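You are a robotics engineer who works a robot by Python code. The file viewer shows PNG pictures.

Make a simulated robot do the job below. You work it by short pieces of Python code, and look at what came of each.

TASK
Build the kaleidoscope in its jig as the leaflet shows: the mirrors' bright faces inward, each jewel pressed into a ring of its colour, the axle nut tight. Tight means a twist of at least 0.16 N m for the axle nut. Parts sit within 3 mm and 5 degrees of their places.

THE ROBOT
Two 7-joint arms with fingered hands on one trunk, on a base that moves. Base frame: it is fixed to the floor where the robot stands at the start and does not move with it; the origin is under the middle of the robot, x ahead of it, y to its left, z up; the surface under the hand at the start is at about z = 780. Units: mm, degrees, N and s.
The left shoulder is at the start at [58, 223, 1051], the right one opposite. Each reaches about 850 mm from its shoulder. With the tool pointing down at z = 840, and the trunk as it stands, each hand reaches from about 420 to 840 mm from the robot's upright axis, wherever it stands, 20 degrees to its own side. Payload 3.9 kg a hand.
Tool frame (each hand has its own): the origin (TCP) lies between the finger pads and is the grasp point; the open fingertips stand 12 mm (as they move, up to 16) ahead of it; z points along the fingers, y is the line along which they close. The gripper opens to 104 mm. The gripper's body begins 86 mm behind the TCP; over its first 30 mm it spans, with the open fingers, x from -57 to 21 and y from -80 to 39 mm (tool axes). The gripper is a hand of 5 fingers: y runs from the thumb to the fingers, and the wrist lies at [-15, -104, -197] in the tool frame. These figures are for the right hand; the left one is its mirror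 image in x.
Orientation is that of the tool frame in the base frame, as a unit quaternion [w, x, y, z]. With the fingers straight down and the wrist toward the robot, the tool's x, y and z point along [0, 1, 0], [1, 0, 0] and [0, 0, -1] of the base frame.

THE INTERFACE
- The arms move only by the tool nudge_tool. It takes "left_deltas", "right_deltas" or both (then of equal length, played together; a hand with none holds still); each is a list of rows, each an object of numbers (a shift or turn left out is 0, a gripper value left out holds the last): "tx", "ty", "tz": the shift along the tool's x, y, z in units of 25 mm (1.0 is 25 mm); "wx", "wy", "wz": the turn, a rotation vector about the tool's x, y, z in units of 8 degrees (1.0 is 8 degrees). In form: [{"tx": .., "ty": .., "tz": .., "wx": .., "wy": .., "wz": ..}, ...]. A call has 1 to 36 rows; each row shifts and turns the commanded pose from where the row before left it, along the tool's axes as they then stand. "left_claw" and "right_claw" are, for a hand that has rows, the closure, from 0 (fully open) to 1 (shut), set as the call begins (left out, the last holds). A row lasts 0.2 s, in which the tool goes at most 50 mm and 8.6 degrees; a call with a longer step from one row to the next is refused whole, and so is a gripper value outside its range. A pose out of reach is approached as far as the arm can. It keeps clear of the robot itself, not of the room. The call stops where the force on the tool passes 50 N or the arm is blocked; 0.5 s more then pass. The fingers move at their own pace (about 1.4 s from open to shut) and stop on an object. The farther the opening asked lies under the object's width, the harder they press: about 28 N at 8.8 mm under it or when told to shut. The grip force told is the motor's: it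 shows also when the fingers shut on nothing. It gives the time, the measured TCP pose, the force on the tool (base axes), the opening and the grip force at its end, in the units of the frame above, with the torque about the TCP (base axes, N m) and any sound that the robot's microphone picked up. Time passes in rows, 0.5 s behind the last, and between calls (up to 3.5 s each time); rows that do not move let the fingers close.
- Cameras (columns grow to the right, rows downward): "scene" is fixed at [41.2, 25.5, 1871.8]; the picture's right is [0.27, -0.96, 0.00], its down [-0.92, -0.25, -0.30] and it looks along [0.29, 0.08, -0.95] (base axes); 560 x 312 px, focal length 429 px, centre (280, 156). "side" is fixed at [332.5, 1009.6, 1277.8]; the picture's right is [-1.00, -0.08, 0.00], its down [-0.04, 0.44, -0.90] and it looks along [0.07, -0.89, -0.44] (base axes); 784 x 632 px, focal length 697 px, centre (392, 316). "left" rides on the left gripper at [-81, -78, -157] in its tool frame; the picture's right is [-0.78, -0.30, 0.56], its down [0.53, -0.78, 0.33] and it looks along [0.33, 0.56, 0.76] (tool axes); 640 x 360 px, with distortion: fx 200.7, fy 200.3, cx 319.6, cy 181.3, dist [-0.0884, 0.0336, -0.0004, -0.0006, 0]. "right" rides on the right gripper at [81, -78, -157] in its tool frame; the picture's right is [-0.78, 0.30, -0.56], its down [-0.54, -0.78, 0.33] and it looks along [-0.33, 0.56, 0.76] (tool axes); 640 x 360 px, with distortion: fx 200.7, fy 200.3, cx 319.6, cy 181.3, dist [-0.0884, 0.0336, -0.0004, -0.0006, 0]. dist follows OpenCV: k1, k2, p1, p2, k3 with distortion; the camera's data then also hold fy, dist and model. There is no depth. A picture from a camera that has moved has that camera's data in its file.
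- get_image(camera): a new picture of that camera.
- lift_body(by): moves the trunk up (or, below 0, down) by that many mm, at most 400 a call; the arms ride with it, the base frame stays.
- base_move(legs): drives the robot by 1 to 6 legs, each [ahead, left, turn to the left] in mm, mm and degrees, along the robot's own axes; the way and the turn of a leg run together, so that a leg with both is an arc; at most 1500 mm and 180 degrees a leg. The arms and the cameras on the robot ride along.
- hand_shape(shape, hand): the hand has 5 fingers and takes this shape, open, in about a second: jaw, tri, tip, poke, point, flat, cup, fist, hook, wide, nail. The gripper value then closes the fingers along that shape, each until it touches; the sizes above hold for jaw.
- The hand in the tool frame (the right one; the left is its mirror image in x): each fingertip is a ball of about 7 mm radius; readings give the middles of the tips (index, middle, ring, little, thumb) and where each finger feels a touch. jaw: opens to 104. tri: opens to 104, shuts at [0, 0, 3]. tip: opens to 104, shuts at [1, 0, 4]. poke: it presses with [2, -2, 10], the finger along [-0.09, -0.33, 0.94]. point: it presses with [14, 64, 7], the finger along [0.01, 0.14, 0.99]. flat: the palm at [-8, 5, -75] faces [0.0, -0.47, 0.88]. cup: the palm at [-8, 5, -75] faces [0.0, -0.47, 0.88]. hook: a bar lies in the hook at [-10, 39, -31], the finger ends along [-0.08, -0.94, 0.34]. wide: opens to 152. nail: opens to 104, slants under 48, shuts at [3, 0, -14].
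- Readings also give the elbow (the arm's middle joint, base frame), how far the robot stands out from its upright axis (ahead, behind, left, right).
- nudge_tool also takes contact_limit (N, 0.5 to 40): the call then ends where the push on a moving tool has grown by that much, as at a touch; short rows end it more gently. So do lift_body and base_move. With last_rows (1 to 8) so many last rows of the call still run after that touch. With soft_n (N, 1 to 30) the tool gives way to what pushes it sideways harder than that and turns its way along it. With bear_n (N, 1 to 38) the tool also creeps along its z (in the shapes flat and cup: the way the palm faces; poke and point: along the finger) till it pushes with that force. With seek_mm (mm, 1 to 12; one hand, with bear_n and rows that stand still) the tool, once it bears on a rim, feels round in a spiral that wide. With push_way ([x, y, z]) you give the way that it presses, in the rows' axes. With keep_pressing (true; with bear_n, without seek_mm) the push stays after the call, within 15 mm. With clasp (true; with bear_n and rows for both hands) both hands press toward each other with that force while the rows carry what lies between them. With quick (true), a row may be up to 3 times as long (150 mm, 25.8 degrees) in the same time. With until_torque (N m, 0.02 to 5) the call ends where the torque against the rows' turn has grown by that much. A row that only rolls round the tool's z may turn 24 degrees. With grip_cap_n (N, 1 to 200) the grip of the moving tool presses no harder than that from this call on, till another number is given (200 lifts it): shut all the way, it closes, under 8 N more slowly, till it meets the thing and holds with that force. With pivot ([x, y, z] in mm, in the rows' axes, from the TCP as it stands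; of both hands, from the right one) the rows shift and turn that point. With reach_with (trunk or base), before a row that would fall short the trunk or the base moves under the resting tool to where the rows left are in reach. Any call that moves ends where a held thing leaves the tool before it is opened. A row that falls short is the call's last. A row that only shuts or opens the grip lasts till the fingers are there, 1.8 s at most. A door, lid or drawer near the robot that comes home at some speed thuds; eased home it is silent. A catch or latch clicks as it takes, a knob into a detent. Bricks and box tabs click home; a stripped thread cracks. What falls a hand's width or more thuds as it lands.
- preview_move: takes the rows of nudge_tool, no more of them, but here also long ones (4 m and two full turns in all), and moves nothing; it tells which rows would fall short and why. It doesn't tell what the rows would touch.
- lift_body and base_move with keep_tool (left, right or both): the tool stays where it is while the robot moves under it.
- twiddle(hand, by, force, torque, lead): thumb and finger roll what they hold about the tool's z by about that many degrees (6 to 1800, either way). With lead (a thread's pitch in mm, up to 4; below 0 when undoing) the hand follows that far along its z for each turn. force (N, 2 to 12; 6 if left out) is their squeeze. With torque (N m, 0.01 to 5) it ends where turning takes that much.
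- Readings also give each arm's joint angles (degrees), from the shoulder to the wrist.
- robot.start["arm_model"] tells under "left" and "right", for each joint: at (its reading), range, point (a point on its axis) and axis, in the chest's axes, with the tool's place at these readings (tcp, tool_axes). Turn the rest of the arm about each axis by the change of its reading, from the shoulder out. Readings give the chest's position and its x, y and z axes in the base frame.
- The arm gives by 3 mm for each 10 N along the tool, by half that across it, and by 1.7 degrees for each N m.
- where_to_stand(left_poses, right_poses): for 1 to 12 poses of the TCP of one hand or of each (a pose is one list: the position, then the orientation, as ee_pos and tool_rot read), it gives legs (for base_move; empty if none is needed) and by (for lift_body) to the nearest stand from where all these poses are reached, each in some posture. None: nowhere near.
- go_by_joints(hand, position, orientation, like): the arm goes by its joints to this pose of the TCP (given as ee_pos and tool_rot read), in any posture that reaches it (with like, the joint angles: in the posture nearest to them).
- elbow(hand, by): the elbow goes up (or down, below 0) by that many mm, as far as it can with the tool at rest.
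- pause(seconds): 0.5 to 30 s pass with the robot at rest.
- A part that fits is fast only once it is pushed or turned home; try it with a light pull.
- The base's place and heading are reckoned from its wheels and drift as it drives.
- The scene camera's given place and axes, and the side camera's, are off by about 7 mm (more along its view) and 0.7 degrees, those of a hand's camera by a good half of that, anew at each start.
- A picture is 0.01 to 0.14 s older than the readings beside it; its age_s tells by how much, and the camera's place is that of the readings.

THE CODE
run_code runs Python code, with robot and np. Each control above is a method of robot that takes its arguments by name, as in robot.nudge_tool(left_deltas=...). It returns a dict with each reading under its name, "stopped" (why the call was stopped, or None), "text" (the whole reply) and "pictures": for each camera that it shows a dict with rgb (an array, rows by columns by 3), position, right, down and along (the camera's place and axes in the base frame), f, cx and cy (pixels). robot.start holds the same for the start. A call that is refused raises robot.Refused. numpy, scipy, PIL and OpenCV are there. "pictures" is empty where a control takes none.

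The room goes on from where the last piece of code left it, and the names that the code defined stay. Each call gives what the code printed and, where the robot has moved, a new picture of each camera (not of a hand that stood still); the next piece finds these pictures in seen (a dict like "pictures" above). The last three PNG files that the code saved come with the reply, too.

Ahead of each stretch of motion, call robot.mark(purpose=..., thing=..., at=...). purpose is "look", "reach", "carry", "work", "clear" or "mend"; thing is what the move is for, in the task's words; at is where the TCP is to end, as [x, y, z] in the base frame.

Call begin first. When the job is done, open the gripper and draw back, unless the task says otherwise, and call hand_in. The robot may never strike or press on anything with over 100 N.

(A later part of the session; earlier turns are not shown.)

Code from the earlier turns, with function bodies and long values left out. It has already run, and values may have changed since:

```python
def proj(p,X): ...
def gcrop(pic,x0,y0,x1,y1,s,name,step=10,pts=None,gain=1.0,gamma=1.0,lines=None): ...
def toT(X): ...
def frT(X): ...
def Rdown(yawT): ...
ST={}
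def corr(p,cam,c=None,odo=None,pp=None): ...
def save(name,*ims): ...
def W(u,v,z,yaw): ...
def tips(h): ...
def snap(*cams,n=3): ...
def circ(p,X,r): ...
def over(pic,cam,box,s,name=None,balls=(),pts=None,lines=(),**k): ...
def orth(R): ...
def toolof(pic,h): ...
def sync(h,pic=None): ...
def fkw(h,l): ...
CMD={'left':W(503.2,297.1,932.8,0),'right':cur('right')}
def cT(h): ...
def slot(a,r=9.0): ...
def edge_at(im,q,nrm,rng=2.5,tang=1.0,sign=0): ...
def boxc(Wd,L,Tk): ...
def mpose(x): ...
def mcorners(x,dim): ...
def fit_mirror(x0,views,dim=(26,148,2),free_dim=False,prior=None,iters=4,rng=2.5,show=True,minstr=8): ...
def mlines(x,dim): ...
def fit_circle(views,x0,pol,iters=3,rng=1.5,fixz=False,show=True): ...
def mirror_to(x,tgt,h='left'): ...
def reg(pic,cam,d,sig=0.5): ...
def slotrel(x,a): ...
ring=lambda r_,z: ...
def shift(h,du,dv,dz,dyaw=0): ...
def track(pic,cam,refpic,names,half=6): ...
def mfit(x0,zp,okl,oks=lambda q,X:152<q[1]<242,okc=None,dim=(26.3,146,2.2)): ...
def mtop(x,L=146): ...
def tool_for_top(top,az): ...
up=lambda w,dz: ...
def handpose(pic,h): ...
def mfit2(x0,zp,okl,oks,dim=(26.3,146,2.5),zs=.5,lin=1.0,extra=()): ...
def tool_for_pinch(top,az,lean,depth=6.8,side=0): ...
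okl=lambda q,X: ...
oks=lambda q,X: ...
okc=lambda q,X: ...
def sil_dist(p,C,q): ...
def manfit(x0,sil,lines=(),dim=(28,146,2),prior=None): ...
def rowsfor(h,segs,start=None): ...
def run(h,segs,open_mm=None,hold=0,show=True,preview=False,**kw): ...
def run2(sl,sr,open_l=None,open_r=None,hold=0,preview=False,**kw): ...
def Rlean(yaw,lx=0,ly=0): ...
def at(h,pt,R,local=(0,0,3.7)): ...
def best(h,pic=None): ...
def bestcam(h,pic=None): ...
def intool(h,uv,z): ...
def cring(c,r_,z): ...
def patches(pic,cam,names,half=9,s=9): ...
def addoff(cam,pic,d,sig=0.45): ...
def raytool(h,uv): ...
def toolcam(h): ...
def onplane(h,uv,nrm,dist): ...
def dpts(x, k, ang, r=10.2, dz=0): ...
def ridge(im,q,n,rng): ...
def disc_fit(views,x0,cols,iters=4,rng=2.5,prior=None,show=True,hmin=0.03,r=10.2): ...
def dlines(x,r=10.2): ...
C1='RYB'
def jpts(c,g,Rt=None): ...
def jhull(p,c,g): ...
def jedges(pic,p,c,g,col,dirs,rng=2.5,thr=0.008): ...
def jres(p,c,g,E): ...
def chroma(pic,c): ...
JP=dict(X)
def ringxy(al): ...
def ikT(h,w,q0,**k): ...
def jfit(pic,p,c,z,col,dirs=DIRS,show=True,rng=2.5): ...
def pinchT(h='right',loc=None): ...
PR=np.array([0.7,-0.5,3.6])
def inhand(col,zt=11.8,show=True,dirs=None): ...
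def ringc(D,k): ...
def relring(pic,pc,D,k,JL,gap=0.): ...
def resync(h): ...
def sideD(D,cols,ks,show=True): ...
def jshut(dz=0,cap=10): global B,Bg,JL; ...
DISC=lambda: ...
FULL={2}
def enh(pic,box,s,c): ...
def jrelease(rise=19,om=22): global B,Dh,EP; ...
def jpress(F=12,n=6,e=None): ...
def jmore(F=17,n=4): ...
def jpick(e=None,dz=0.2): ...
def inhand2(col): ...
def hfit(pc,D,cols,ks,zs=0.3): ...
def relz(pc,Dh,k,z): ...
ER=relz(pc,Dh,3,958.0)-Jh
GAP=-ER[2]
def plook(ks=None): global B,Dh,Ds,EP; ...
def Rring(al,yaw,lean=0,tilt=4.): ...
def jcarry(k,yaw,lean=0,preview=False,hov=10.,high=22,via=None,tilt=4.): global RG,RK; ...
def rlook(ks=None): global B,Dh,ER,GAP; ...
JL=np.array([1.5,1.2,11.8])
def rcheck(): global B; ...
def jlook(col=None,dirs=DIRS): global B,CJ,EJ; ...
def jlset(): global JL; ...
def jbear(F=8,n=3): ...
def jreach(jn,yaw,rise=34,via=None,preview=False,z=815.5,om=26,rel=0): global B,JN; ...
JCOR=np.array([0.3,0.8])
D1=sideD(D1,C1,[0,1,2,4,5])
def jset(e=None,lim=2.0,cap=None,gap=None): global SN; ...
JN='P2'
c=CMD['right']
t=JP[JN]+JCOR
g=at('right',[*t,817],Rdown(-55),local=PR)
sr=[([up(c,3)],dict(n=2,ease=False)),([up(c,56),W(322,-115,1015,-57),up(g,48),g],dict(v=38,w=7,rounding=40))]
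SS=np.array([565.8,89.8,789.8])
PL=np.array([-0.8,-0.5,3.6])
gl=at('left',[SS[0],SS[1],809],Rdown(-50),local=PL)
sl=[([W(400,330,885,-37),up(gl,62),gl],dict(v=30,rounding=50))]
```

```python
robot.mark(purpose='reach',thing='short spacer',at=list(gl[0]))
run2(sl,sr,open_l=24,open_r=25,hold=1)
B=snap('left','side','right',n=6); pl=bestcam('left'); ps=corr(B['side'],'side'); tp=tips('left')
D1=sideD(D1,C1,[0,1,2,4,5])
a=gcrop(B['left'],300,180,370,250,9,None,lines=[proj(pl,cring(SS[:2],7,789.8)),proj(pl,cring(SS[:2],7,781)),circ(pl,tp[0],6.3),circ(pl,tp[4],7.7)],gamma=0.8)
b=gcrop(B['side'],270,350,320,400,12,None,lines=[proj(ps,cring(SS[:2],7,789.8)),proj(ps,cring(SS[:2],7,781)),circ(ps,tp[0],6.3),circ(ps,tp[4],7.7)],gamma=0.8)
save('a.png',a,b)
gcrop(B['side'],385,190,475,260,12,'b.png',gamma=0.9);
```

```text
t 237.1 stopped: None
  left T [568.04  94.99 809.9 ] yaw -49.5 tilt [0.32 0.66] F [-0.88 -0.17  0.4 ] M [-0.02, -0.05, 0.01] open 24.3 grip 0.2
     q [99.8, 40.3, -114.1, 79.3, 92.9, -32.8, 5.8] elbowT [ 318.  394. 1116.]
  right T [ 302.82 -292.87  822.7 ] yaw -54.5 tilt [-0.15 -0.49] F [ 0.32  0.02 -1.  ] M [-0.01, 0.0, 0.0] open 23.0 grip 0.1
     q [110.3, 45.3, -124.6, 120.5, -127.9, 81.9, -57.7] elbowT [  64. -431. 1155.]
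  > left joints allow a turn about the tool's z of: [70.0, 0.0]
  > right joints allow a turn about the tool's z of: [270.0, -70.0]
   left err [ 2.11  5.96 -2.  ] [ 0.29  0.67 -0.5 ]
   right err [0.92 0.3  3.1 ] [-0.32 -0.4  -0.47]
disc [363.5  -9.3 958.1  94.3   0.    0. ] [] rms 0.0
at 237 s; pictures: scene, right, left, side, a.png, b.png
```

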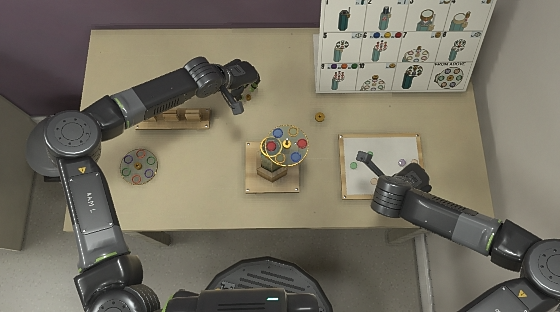

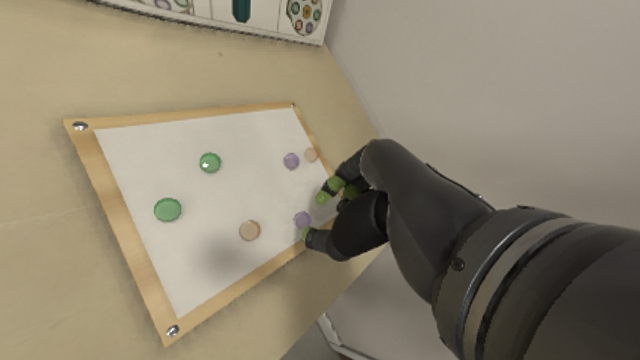

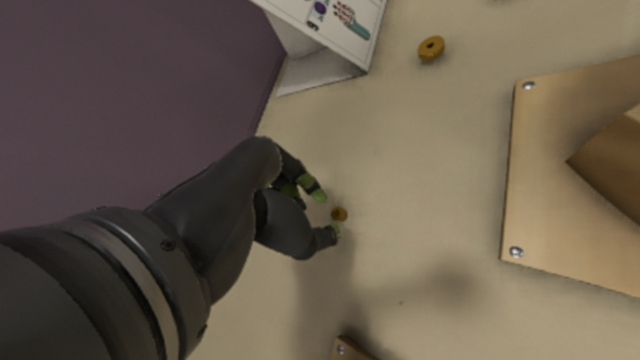

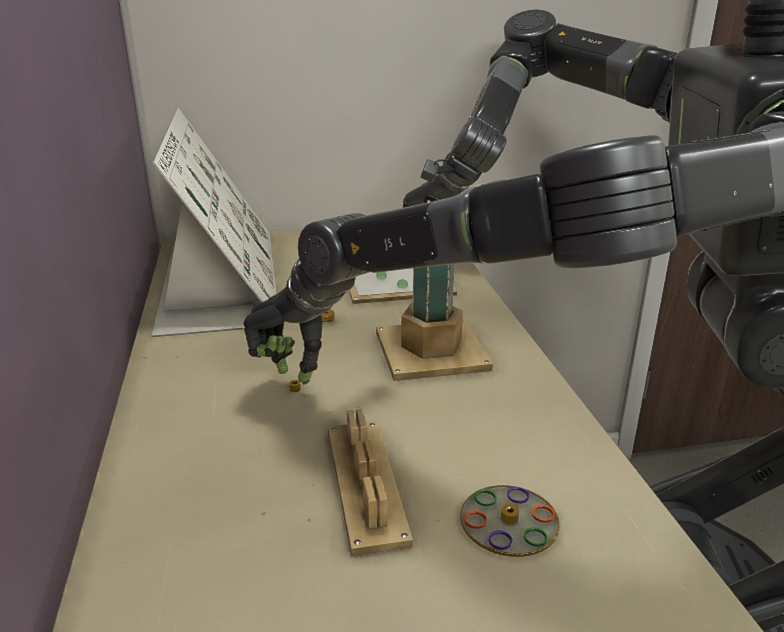

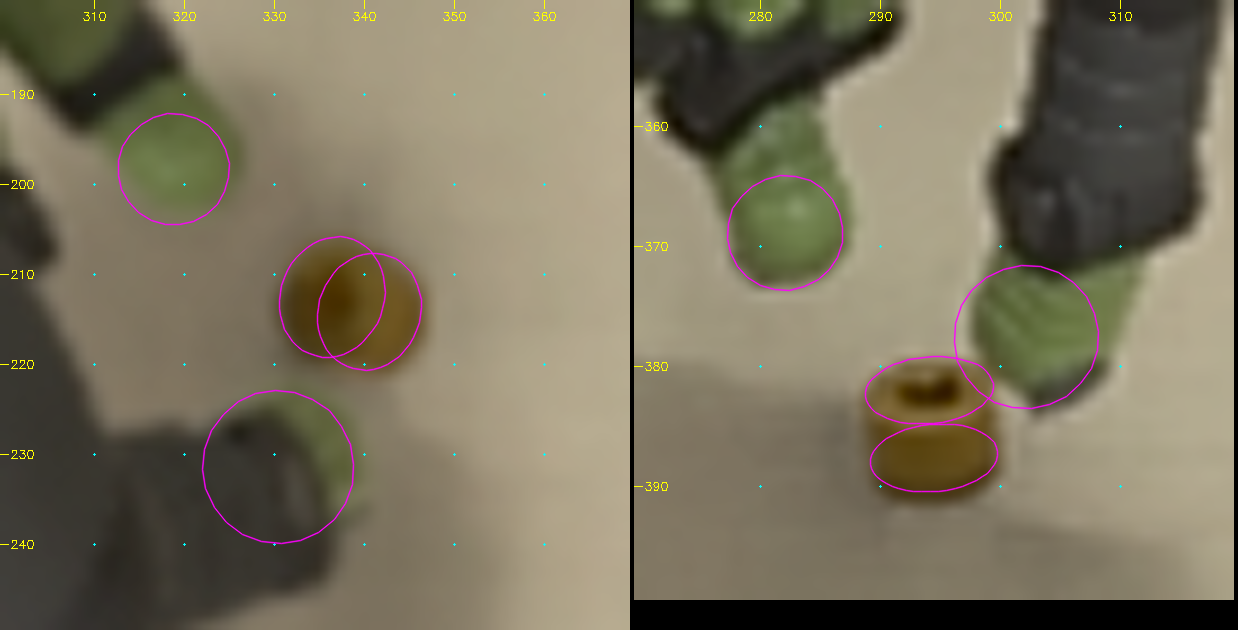

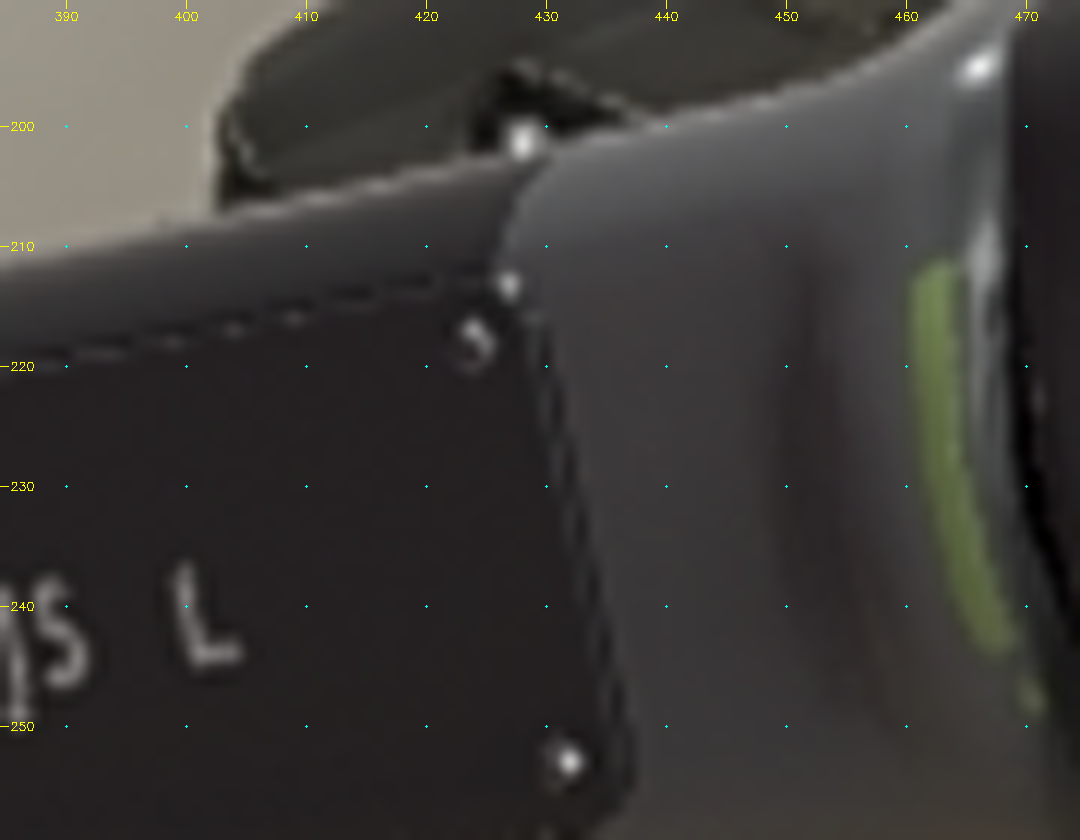

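```python
X=intool('left',(336.5,212.8),789.9)[1]; P=pinchT('left',PL); e=X[:2]-P[:2]; print(X,P,e); d=P[2]-789.0
r=run('left',[([shift('left',e[0],e[1],-(d-12)),shift('left',e[0],e[1],-(d-3.5))],dict(n=4,ease=False)),([shift('left',e[0],e[1],-(d+5))],dict(n=7,ease=False))],contact_limit=1.5)
B=snap('left','side',n=4); pl=bestcam('left'); ps=corr(B['side'],'side'); tp=tips('left'); print(ST['left_fingertips'],pinchT('left',PL))
a=gcrop(B['left'],295,180,365,250,9,None,lines=[proj(pl,cring(SS[:2],7,789.8)),circ(pl,tp[0],6.3),circ(pl,tp[4],7.7)],gamma=0.8)
b=gcrop(B['side'],270,355,320,405,12,None,gamma=0.8)
save('a.png',a,b)
```

```text
[565.41  90.12 789.9 ] [566.24  92.97 807.02] [-0.83 -2.85]
t 239.7 stopped: stopped in row 10 (left hand): the force on the tool changed by as much as was asked; the commanded pose now lies on the row's line, as far along as the tool got
  left T [566.29  90.91 792.1 ] yaw -49.5 tilt [0.32 0.66] F [0.06 0.6  0.4 ] M [-0.01, 0.01, -0.01] open 25.4 grip 0.1
     q [97.5, 39.4, -114.1, 78.2, 91.5, -31.1, 6.4] elbowT [ 320.  391. 1101.]
  > left_touch: [[-2.8, 21.2, 11.7], -, -, -, -]
  > left joints allow a turn about the tool's z of: [0.0, 0.0]
  > stopped in row 10 (left hand): the force on the tool changed by as much as was asked; the commanded pose now lies on the row's line, as far along as the tool got
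   err T [1.19 4.73 3.22] rot [ 0.29  0.67 -0.5 ] rows 11
[[0.0, 18.3, 3.4], [9.4, -4.6, -47.2], [25.2, -7.6, -55.3], [36.2, -8.4, -62.4], [-0.1, -18.9, 2.8]] [564.98  89.81 788.78]
at 240 s; pictures: scene, left, side, a.png
```

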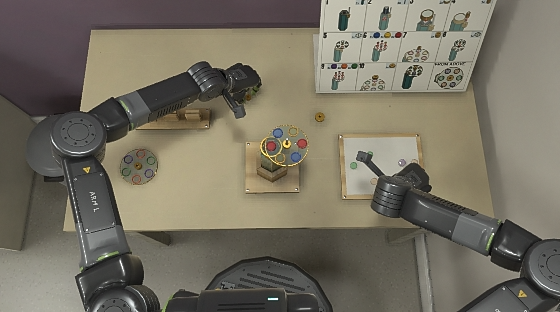

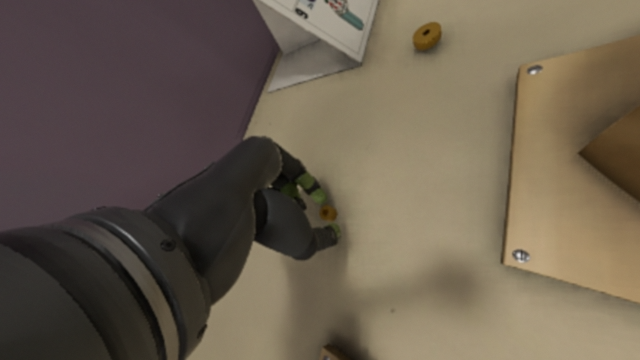

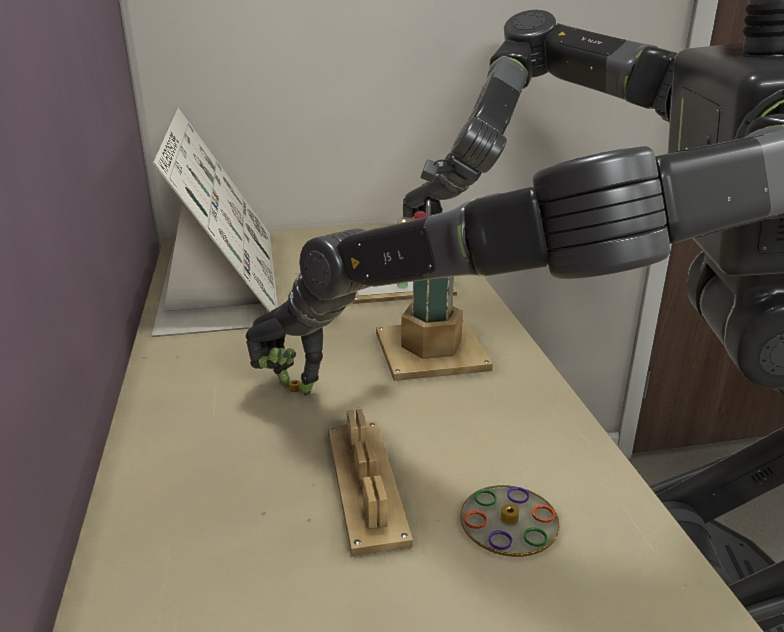

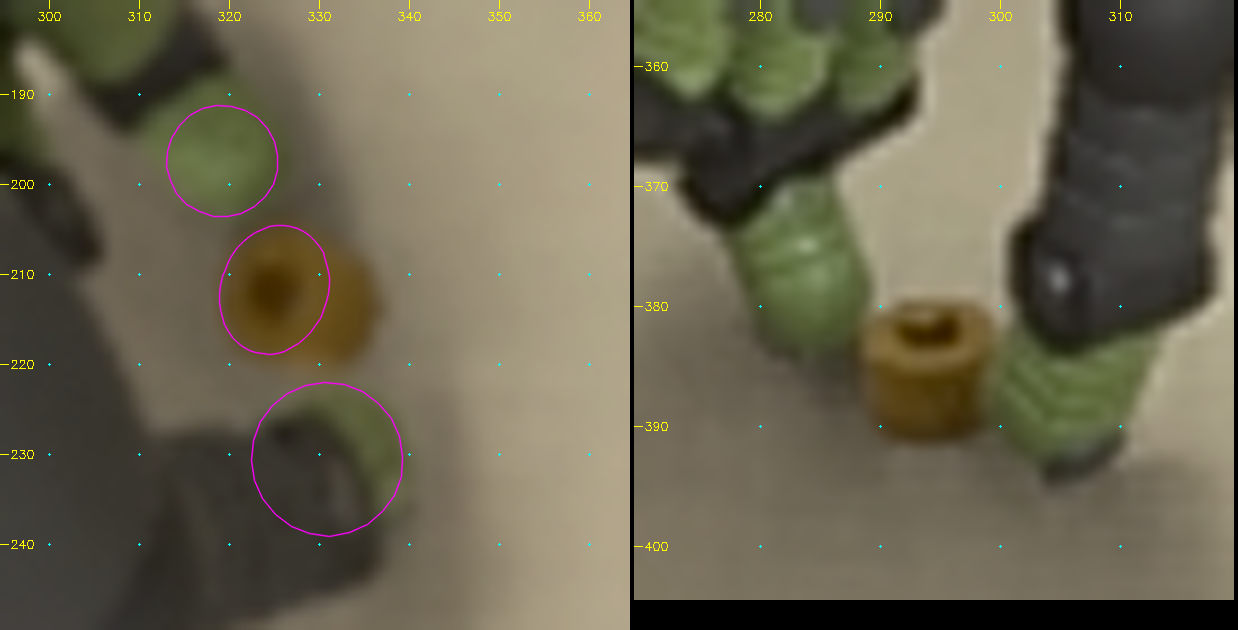

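```python
r=run('left',[([shift('left',0,0,0.2)],dict(n=1))],hold=2,open_mm=0,grip_cap_n=9); print(ST['left_fingertips'])
B=snap('left',n=4); Bg=B
gcrop(B['left'],305,190,350,235,14,'b.png',gamma=0.7,step=5)
SL=np.array([-0.8,0.3,11.7])
g=at('left',[363.3,-9.3,1007],Rdown(-60),local=SL); c=CMD['left']; g=(g[0]+frT([0,-1,0]),g[1])
segs=[([up(c,9)],dict(n=1)),([up(c,40),W(530,75,930,-52),W(440,25,1045,-57),up(g,22),g],dict(v=33,rounding=50))]
if ST['left_gripper_force']>5:
    run('left',segs,preview=True)
    robot.mark(purpose='carry',thing='short spacer',at=list(frT([363.3,-9.3,978])))
    run('left',segs,hold=1); print(ST['left_fingertips'])
    B=snap('left','side',n=6); pl=bestcam('left'); ps=corr(B['side'],'side'); axl=frT([[363.4,-9.3,966],[363.4,-9.3,995.3]])
    a=gcrop(B['left'],305,185,375,245,11,None,lines=[proj(pl,axl)],gamma=0.7)
    b=gcrop(B['side'],405,170,455,230,12,None,lines=[proj(ps,axl)],gamma=0.7,step=5)
    save('a.png',a,b)
```

```text
t 241.6 stopped: None
  left T [566.31  90.59 792.2 ] yaw -49.5 tilt [0.32 0.66] F [0.34 0.11 0.6 ] M [0.01, 0.02, -0.02] open 12.5 grip 9.1
     q [97.5, 39.3, -114.1, 78.2, 91.5, -31.2, 6.5] elbowT [ 320.  391. 1101.]
  > left_mean force: [0.04, -0.42, 0.07]
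  > left_touch: [[-1.3, 7.1, 2.5], -, -, -, [0.7, -7.2, 1.3]]
  > right_mean force: [-0.08, -0.11, -0.01]
  > left joints allow a turn about the tool's z of: [0.0, 0.0]
   err T [ 1.2   4.42 -0.1 ] rot [ 0.29  0.67 -0.5 ] rows 3
[[-1.2, 10.3, 3.0], [7.7, -3.4, -54.8], [25.6, -7.2, -61.5], [35.7, -7.4, -68.3], [-0.4, -12.7, 2.4]]
15 every row is in reach
t 245.9 stopped: None
  left T [ 363.93  -10.96 1014.4 ] yaw -59.7 tilt [-0.01  0.92] F [-0.63  1.11 -0.3 ] M [0.01, -0.01, -0.03] open 13.6 grip 8.8
     q [128.1, 36.8, -106.8, 113.8, 94.0, -52.2, 35.5] elbowT [ 291.  385. 1244.]
  > left_touch: [[-2.8, 7.2, 2.8], -, -, -, [-1.4, -6.3, 2.4]]
  > left joints allow a turn about the tool's z of: [180.0, -170.0]
   err T [ 0.89 -0.42 -3.6 ] rot [ 0.8   0.46 -0.34] rows 16
[[-1.2, 10.3, 3.0], [8.4, -1.5, -58.4], [24.6, -4.2, -65.9], [37.6, -5.0, -71.4], [-0.9, -13.0, 2.1]]
at 246 s; pictures: scene, left, side, b.png, a.png
```

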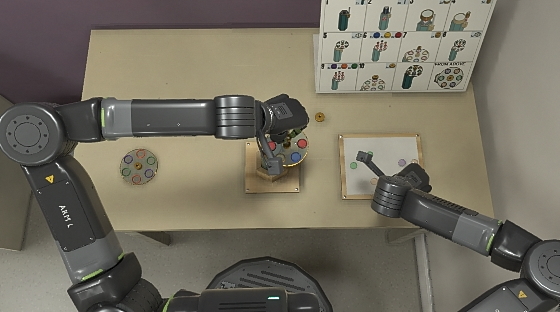

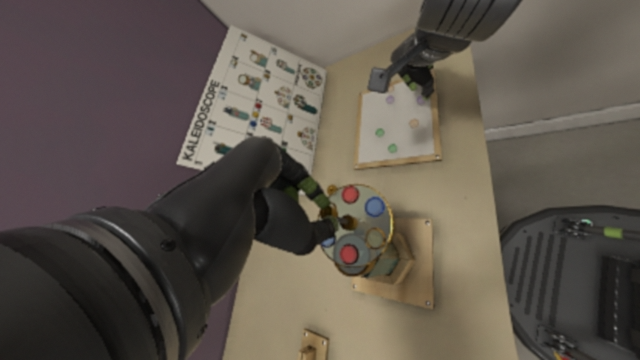

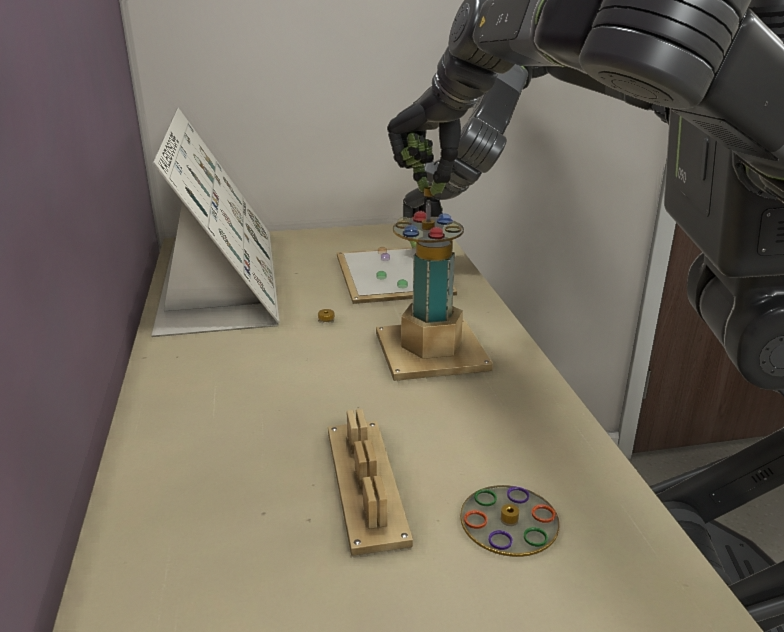

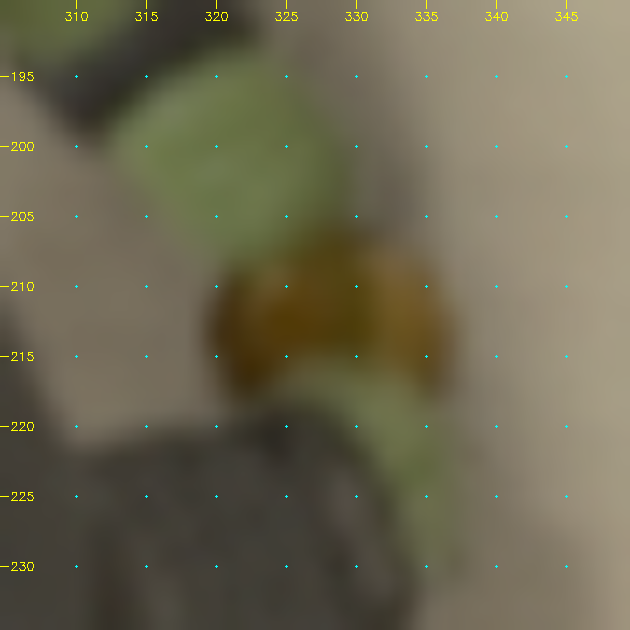

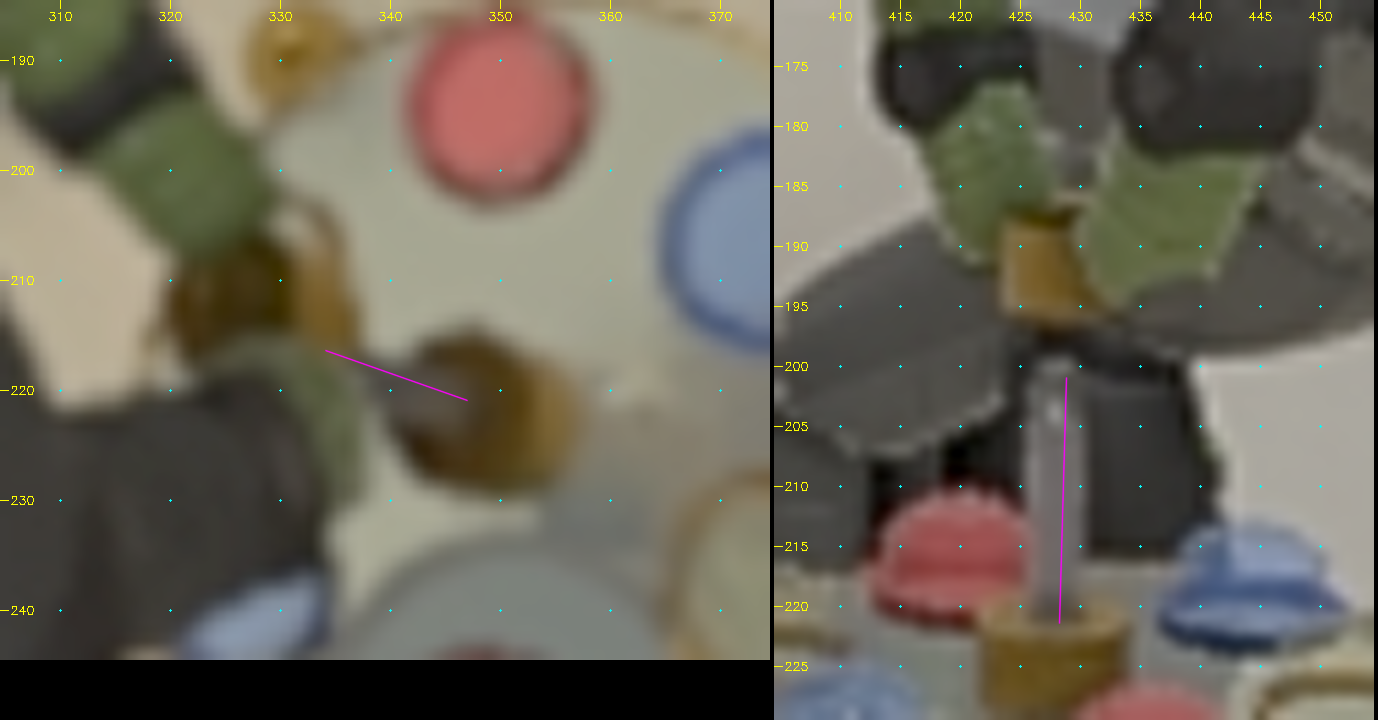

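```python
p,R=best('left'); zt=toT(p)[2]
top=intool('left',(325.2,212.2),zt-1.9); print('spacer top',top)
bot=toT(p+R@(top[0]+[0,0,9.9])); print('bottom',bot)
for uv,z in(((346.6,222.3),966.5),((338.5,219.3),984.5)): print(intool('left',uv,z)[1])
Dl=disc_fit([(B['left'],pl,[0,1,2,3])],np.r_[363.5,-8,958.1,94,0,0],C1,r=10.5,prior=[9,9,.5,9,.5,.5])
q=proj(pl,frT([Dl[0],Dl[1],995.3])); print(q, proj(pl,frT([Dl[0],Dl[1],966.5])))
a=gcrop(B['left'],310,195,365,240,14,None,lines=[proj(pl,cring(top[1][:2],7.1,top[1][2])),proj(pl,cring(bot[:2],7.1,bot[2])),proj(pl,cring(Dl[:2],8,966.5)),proj(pl,cring(Dl[:2],2.6,966.5)),proj(pl,cring(Dl[:2],2.6,993))],gamma=0.6,step=0)
b=gcrop(B['left'],310,195,365,240,14,None,gamma=0.6,step=5)
save('a.png',a,b)
```

```text
spacer top (array([-0.62, -1.02,  1.91]), array([ 362.86,  -10.13, 1013.19]))
bottom [ 362.84   -9.97 1003.29]
[363.49  -7.61 966.5 ]
[364.06  -8.04 984.5 ]
disc [363.68 -10.8  956.83  89.78   0.04  -0.18] [(1, 17), (2, 5)] rms 0.2960176943061943
[[333.98 214.91]] [[346.71 219.51]]
at 246 s; pictures: a.png
```

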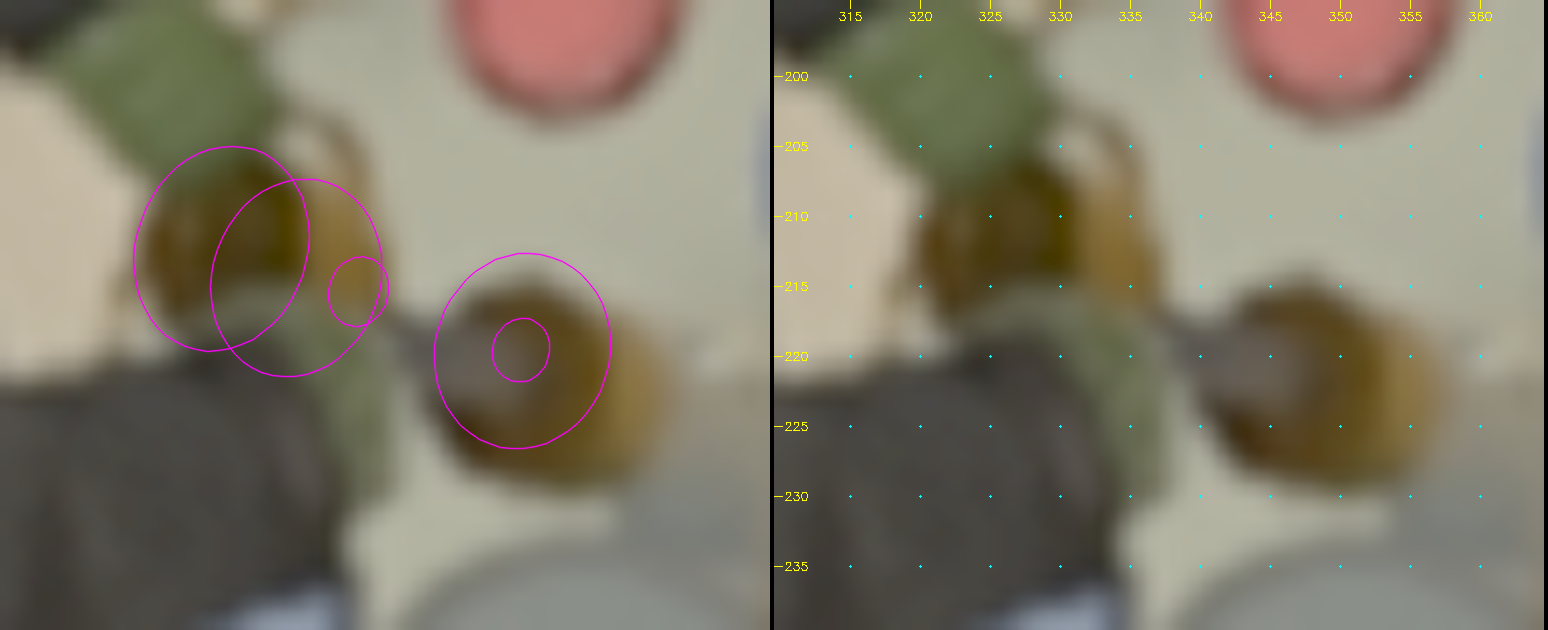

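```python
e=(0.6,2.0)
r=run('left',[([shift('left',*e,-2.5)],dict(n=2,ease=False)),([shift('left',*e,-11)],dict(n=6,ease=False)),([shift('left',*e,-32)],dict(n=5,ease=False)),([shift('left',*e,-41)],dict(n=7,ease=False))],contact_limit=2)
B=snap('left','side',n=6); pl=bestcam('left'); ps=corr(B['side'],'side'); print(ST['left_fingertips'])
a=gcrop(B['left'],295,185,365,245,11,None,gamma=0.7)
b=gcrop(B['side'],405,180,455,240,12,None,gamma=0.7,step=5)
save('a.png',a,b)
```

```text
t 250.2 stopped: stopped in row 19 (left hand): the force on the tool changed by as much as was asked; the commanded pose now lies on the row's line, as far along as the tool got
  left T [364.41  -8.5  979.  ] yaw -59.7 tilt [-0.1  0.8] F [-0.34 -0.84  1.3 ] M [-0.01, -0.01, 0.01] open 9.5 grip 9.1
     q [124.5, 37.5, -108.9, 116.1, 87.4, -49.5, 38.8] elbowT [ 298.  385. 1224.]
  > left_touch: [[-1.5, 6.1, 4.0], -, -, -, [-0.5, -7.0, 2.4]]
  > left joints allow a turn about the tool's z of: [190.0, -170.0]
  > stopped in row 19 (left hand): the force on the tool changed by as much as was asked; the commanded pose now lies on the row's line, as far along as the tool got
   err T [0.77 0.04 2.  ] rot [ 0.74  0.31 -0.34] rows 20
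[[-0.8, 11.1, 4.1], [8.0, -3.1, -58.1], [24.6, -4.2, -65.9], [37.6, -5.0, -71.4], [0.5, -11.0, 2.0]]
at 250 s; pictures: scene, left, side, a.png
```

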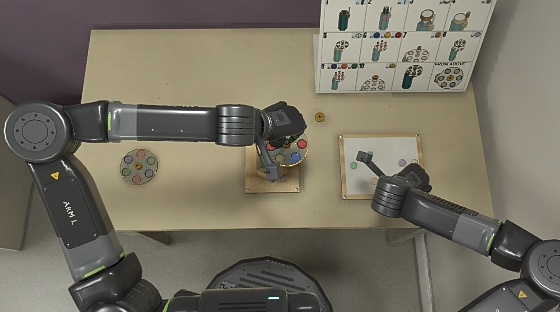

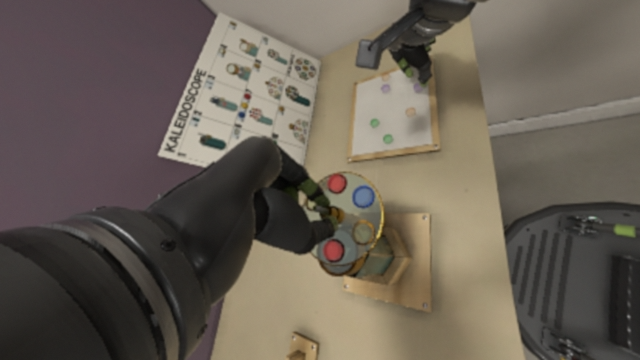

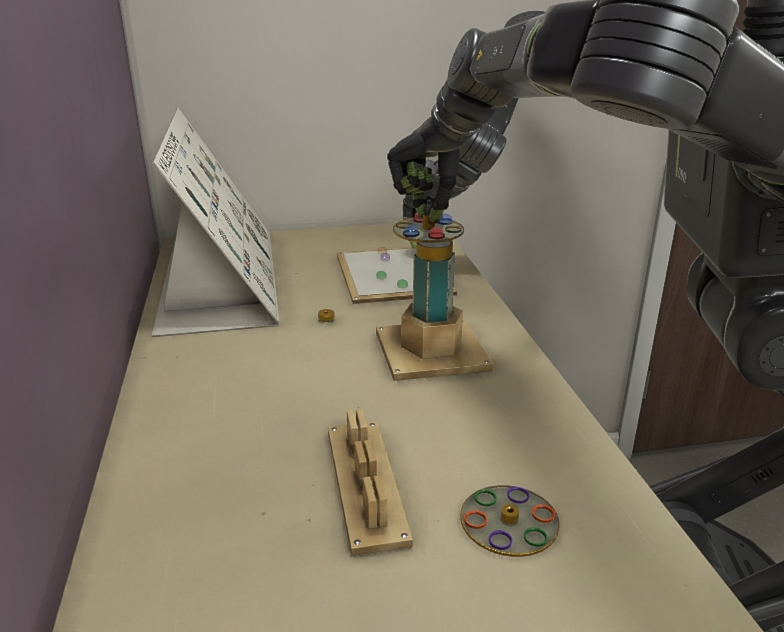

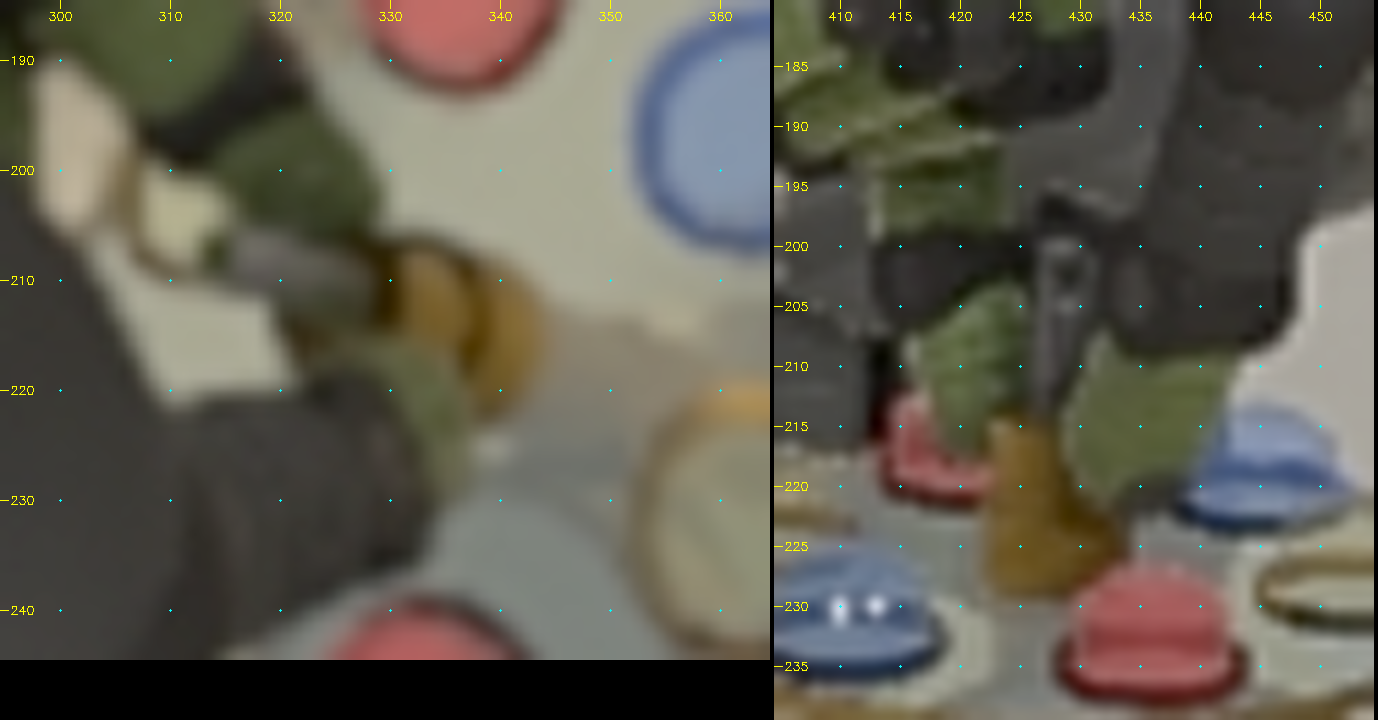

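```python
C2='GOP'
D2t=disc_fit([(B['side'],ps,range(6))],[369.6,377.8,783.8,115,0,0],C2,r=10.5,prior=[2,2,.5,9,.3,.3])
c=CMD['left']; gy=-60+(D2t[3]-91); print(gy)
gl=at('left',[D2t[0],D2t[1],810],Rdown(gy),local=PL); gl=(gl[0]+frT([1,-1,0]),gl[1])
segs=[([up(c,2)],dict(n=2,ease=False)),([up(c,52),W(368,150,1020,-50),up(gl,70),gl],dict(v=42,rounding=45))]
run('left',segs,preview=True)
robot.mark(purpose='reach',thing='disc 2',at=list(frT([D2t[0],D2t[1],794])))
run('left',segs,open_mm=26,hold=1)
B=snap('left','side',n=6); pl=bestcam('left'); ps=corr(B['side'],'side'); tp=tips('left')
Dl=disc_fit([(B['left'],pl,[0,1,2,3,4,5])],D2t,C2,r=10.5,prior=[9,9,.5,9,.3,.3]); print(pinchT('left',PL))
a=gcrop(B['left'],290,160,400,270,7,None,lines=[proj(pl,l) for l in dlines(Dl,10.5)]+[proj(pl,cring(Dl[:2],8,792.3)),circ(pl,tp[0],6.3),circ(pl,tp[4],7.7)],gamma=0.8)
b=gcrop(B['side'],385,180,475,260,9,None,gamma=0.8)
save('a.png',a,b)
D1=sideD(D1,C1,[0,1,2,4,5])
```

```text
disc [369.23 377.65 782.83 115.78  -0.05   0.08] [(0, 24), (1, 24), (2, 24), (3, 24), (4, 24), (5, 24)] rms 0.18152880574092878
-35.217942672166245
17 every row is in reach
t 255.7 stopped: None
  left T [369.68 380.66 815.4 ] yaw -34.6 tilt [-0.02  0.72] F [ 0.07 -0.12 -0.4 ] M [0.04, -0.01, 0.0] open 28.7 grip 0.0
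     q [120.9, 107.7, -126.4, 122.6, 77.2, -46.8, -1.4] elbowT [  30.  597. 1057.]
  > left joints allow a turn about the tool's z of: [190.0, -140.0]
   err T [-0.61  4.55  2.5 ] rot [ 0.43  0.58 -0.64] rows 18
disc [371.22 379.01 780.87 115.89   0.01  -0.12] [(0, 18), (1, 24), (2, 24), (3, 24), (4, 16), (5, 8)] rms 0.24912355861473828
[368.87 379.52 811.6 ]
disc [362.66  -9.27 958.12  92.93   0.53   0.21] [(0, 13), (1, 17), (2, 11), (4, 14), (5, 12)] rms 0.2809436153100113
at 256 s; pictures: scene, left, side, a.png
```

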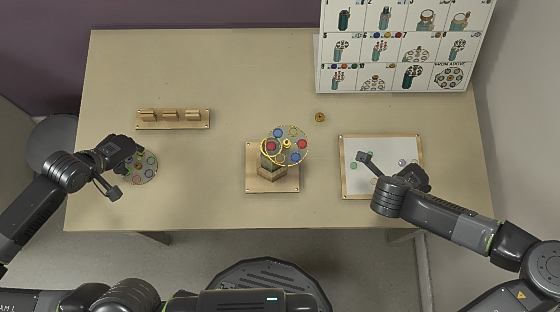

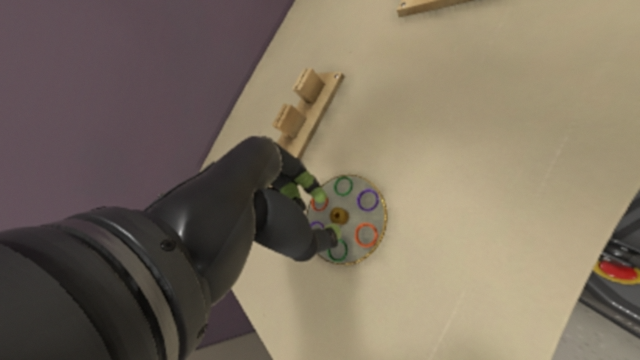

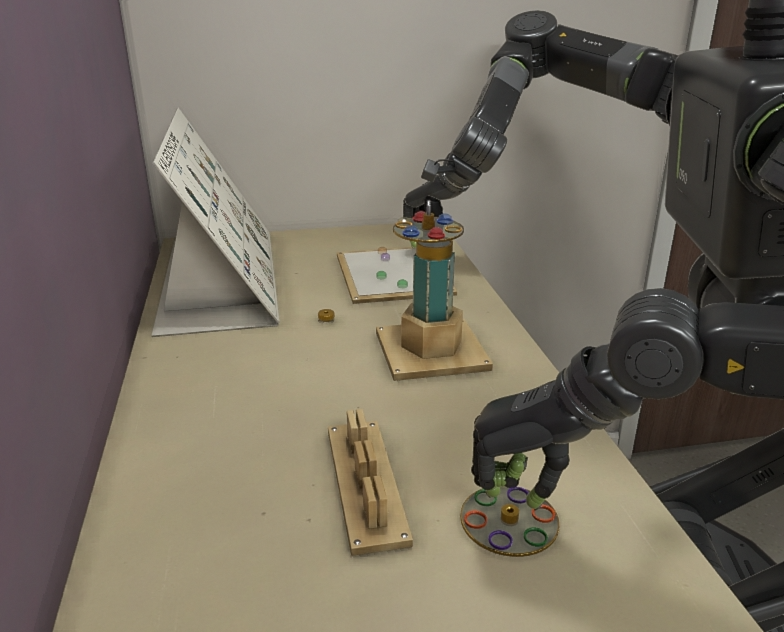

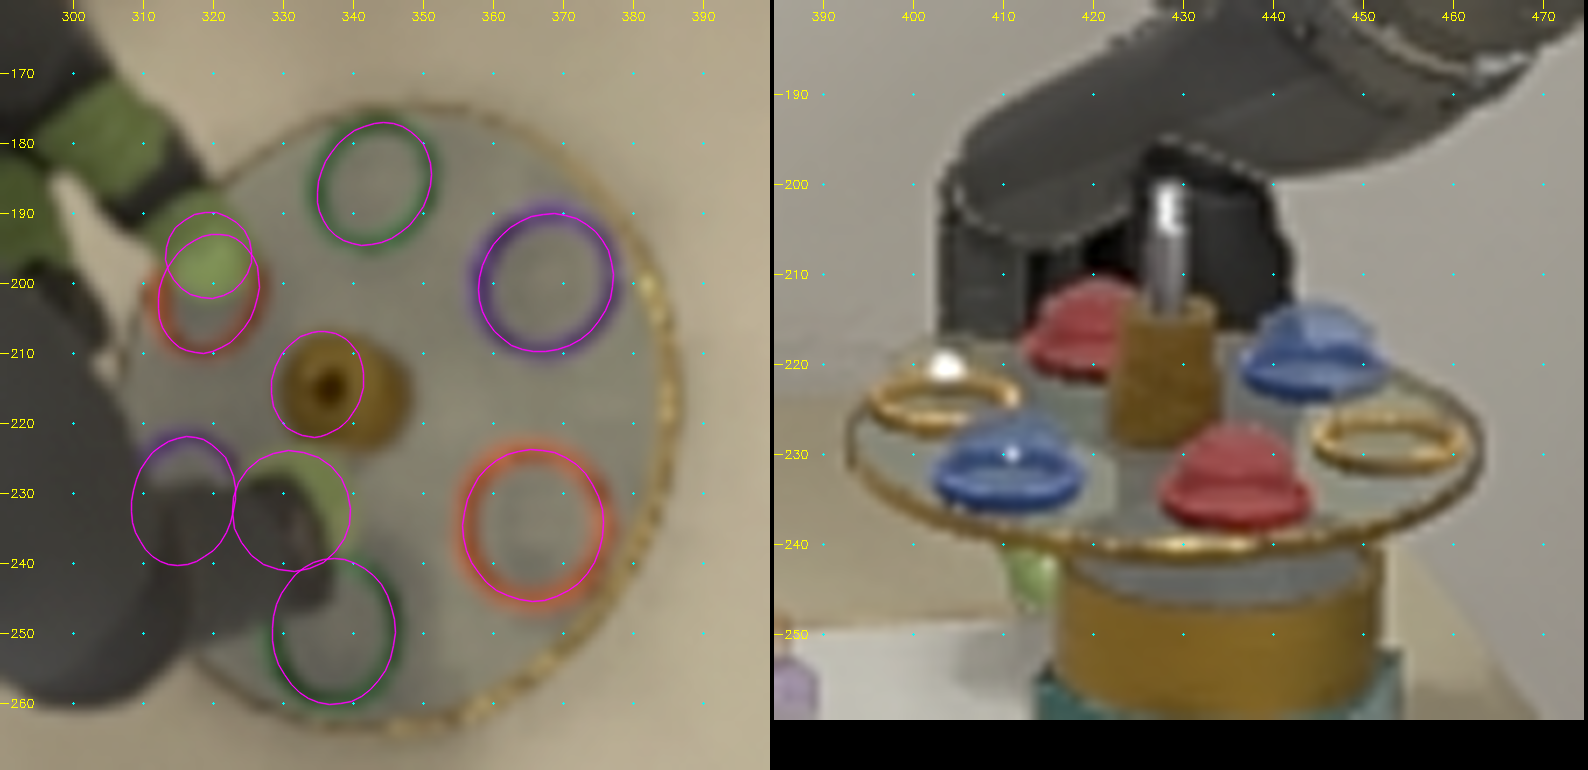

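```python
X=intool('left',(336.6,214.8),791.2)[1]; P=pinchT('left',PL); e=X[:2]-P[:2]; print(X,P,e); d=P[2]-790.2
a=gcrop(B['side'],465,455,565,555,8,None,lines=[circ(ps,tp[0],6.3),circ(ps,tp[4],7.7)],gamma=0.8)
r=run('left',[([shift('left',e[0],e[1],-(d-12)),shift('left',e[0],e[1],-(d-3))],dict(n=4,ease=False)),([shift('left',e[0],e[1],-(d+6))],dict(n=8,ease=False))],contact_limit=1.5)
B=snap('left','side',n=4); pl=bestcam('left'); ps=corr(B['side'],'side'); tp=tips('left'); print(ST['left_fingertips'],pinchT('left',PL))
b=gcrop(B['left'],295,180,365,250,9,None,lines=[circ(pl,tp[0],6.3),circ(pl,tp[4],7.7)],gamma=0.8)
c_=gcrop(B['side'],480,480,545,545,10,None,gamma=0.8)
save('a.png',b,c_)
```

```text
[369.59 378.55 791.2 ] [368.87 379.52 811.6 ] [ 0.71 -0.96]
t 257.7 stopped: stopped in row 7 (left hand): the force on the tool changed by as much as was asked; the commanded pose now lies on the row's line, as far along as the tool got
  left T [370.88 378.99 795.1 ] yaw -34.6 tilt [0.13 0.66] F [ 0.63 -1.11  2.3 ] M [-0.05, -0.04, 0.01] open 29.0 grip 0.0
     q [119.0, 105.7, -130.4, 120.8, 74.7, -41.0, -0.3] elbowT [  40.  599. 1064.]
  > left_touch: [[-3.8, 22.0, 12.2], -, -, -, -]
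  > left joints allow a turn about the tool's z of: [190.0, -140.0]
  > stopped in row 7 (left hand): the force on the tool changed by as much as was asked; the commanded pose now lies on the row's line, as far along as the tool got
   err T [-0.13  3.84  9.6 ] rot [ 0.27  0.61 -0.64] rows 12
[[0.0, 20.2, 4.7], [9.3, -4.3, -47.4], [25.2, -6.8, -55.4], [36.8, -9.0, -62.5], [0.4, -20.9, 2.8]] [370.   377.65 791.8 ]
at 258 s; pictures: scene, right, left, side, a.png
```

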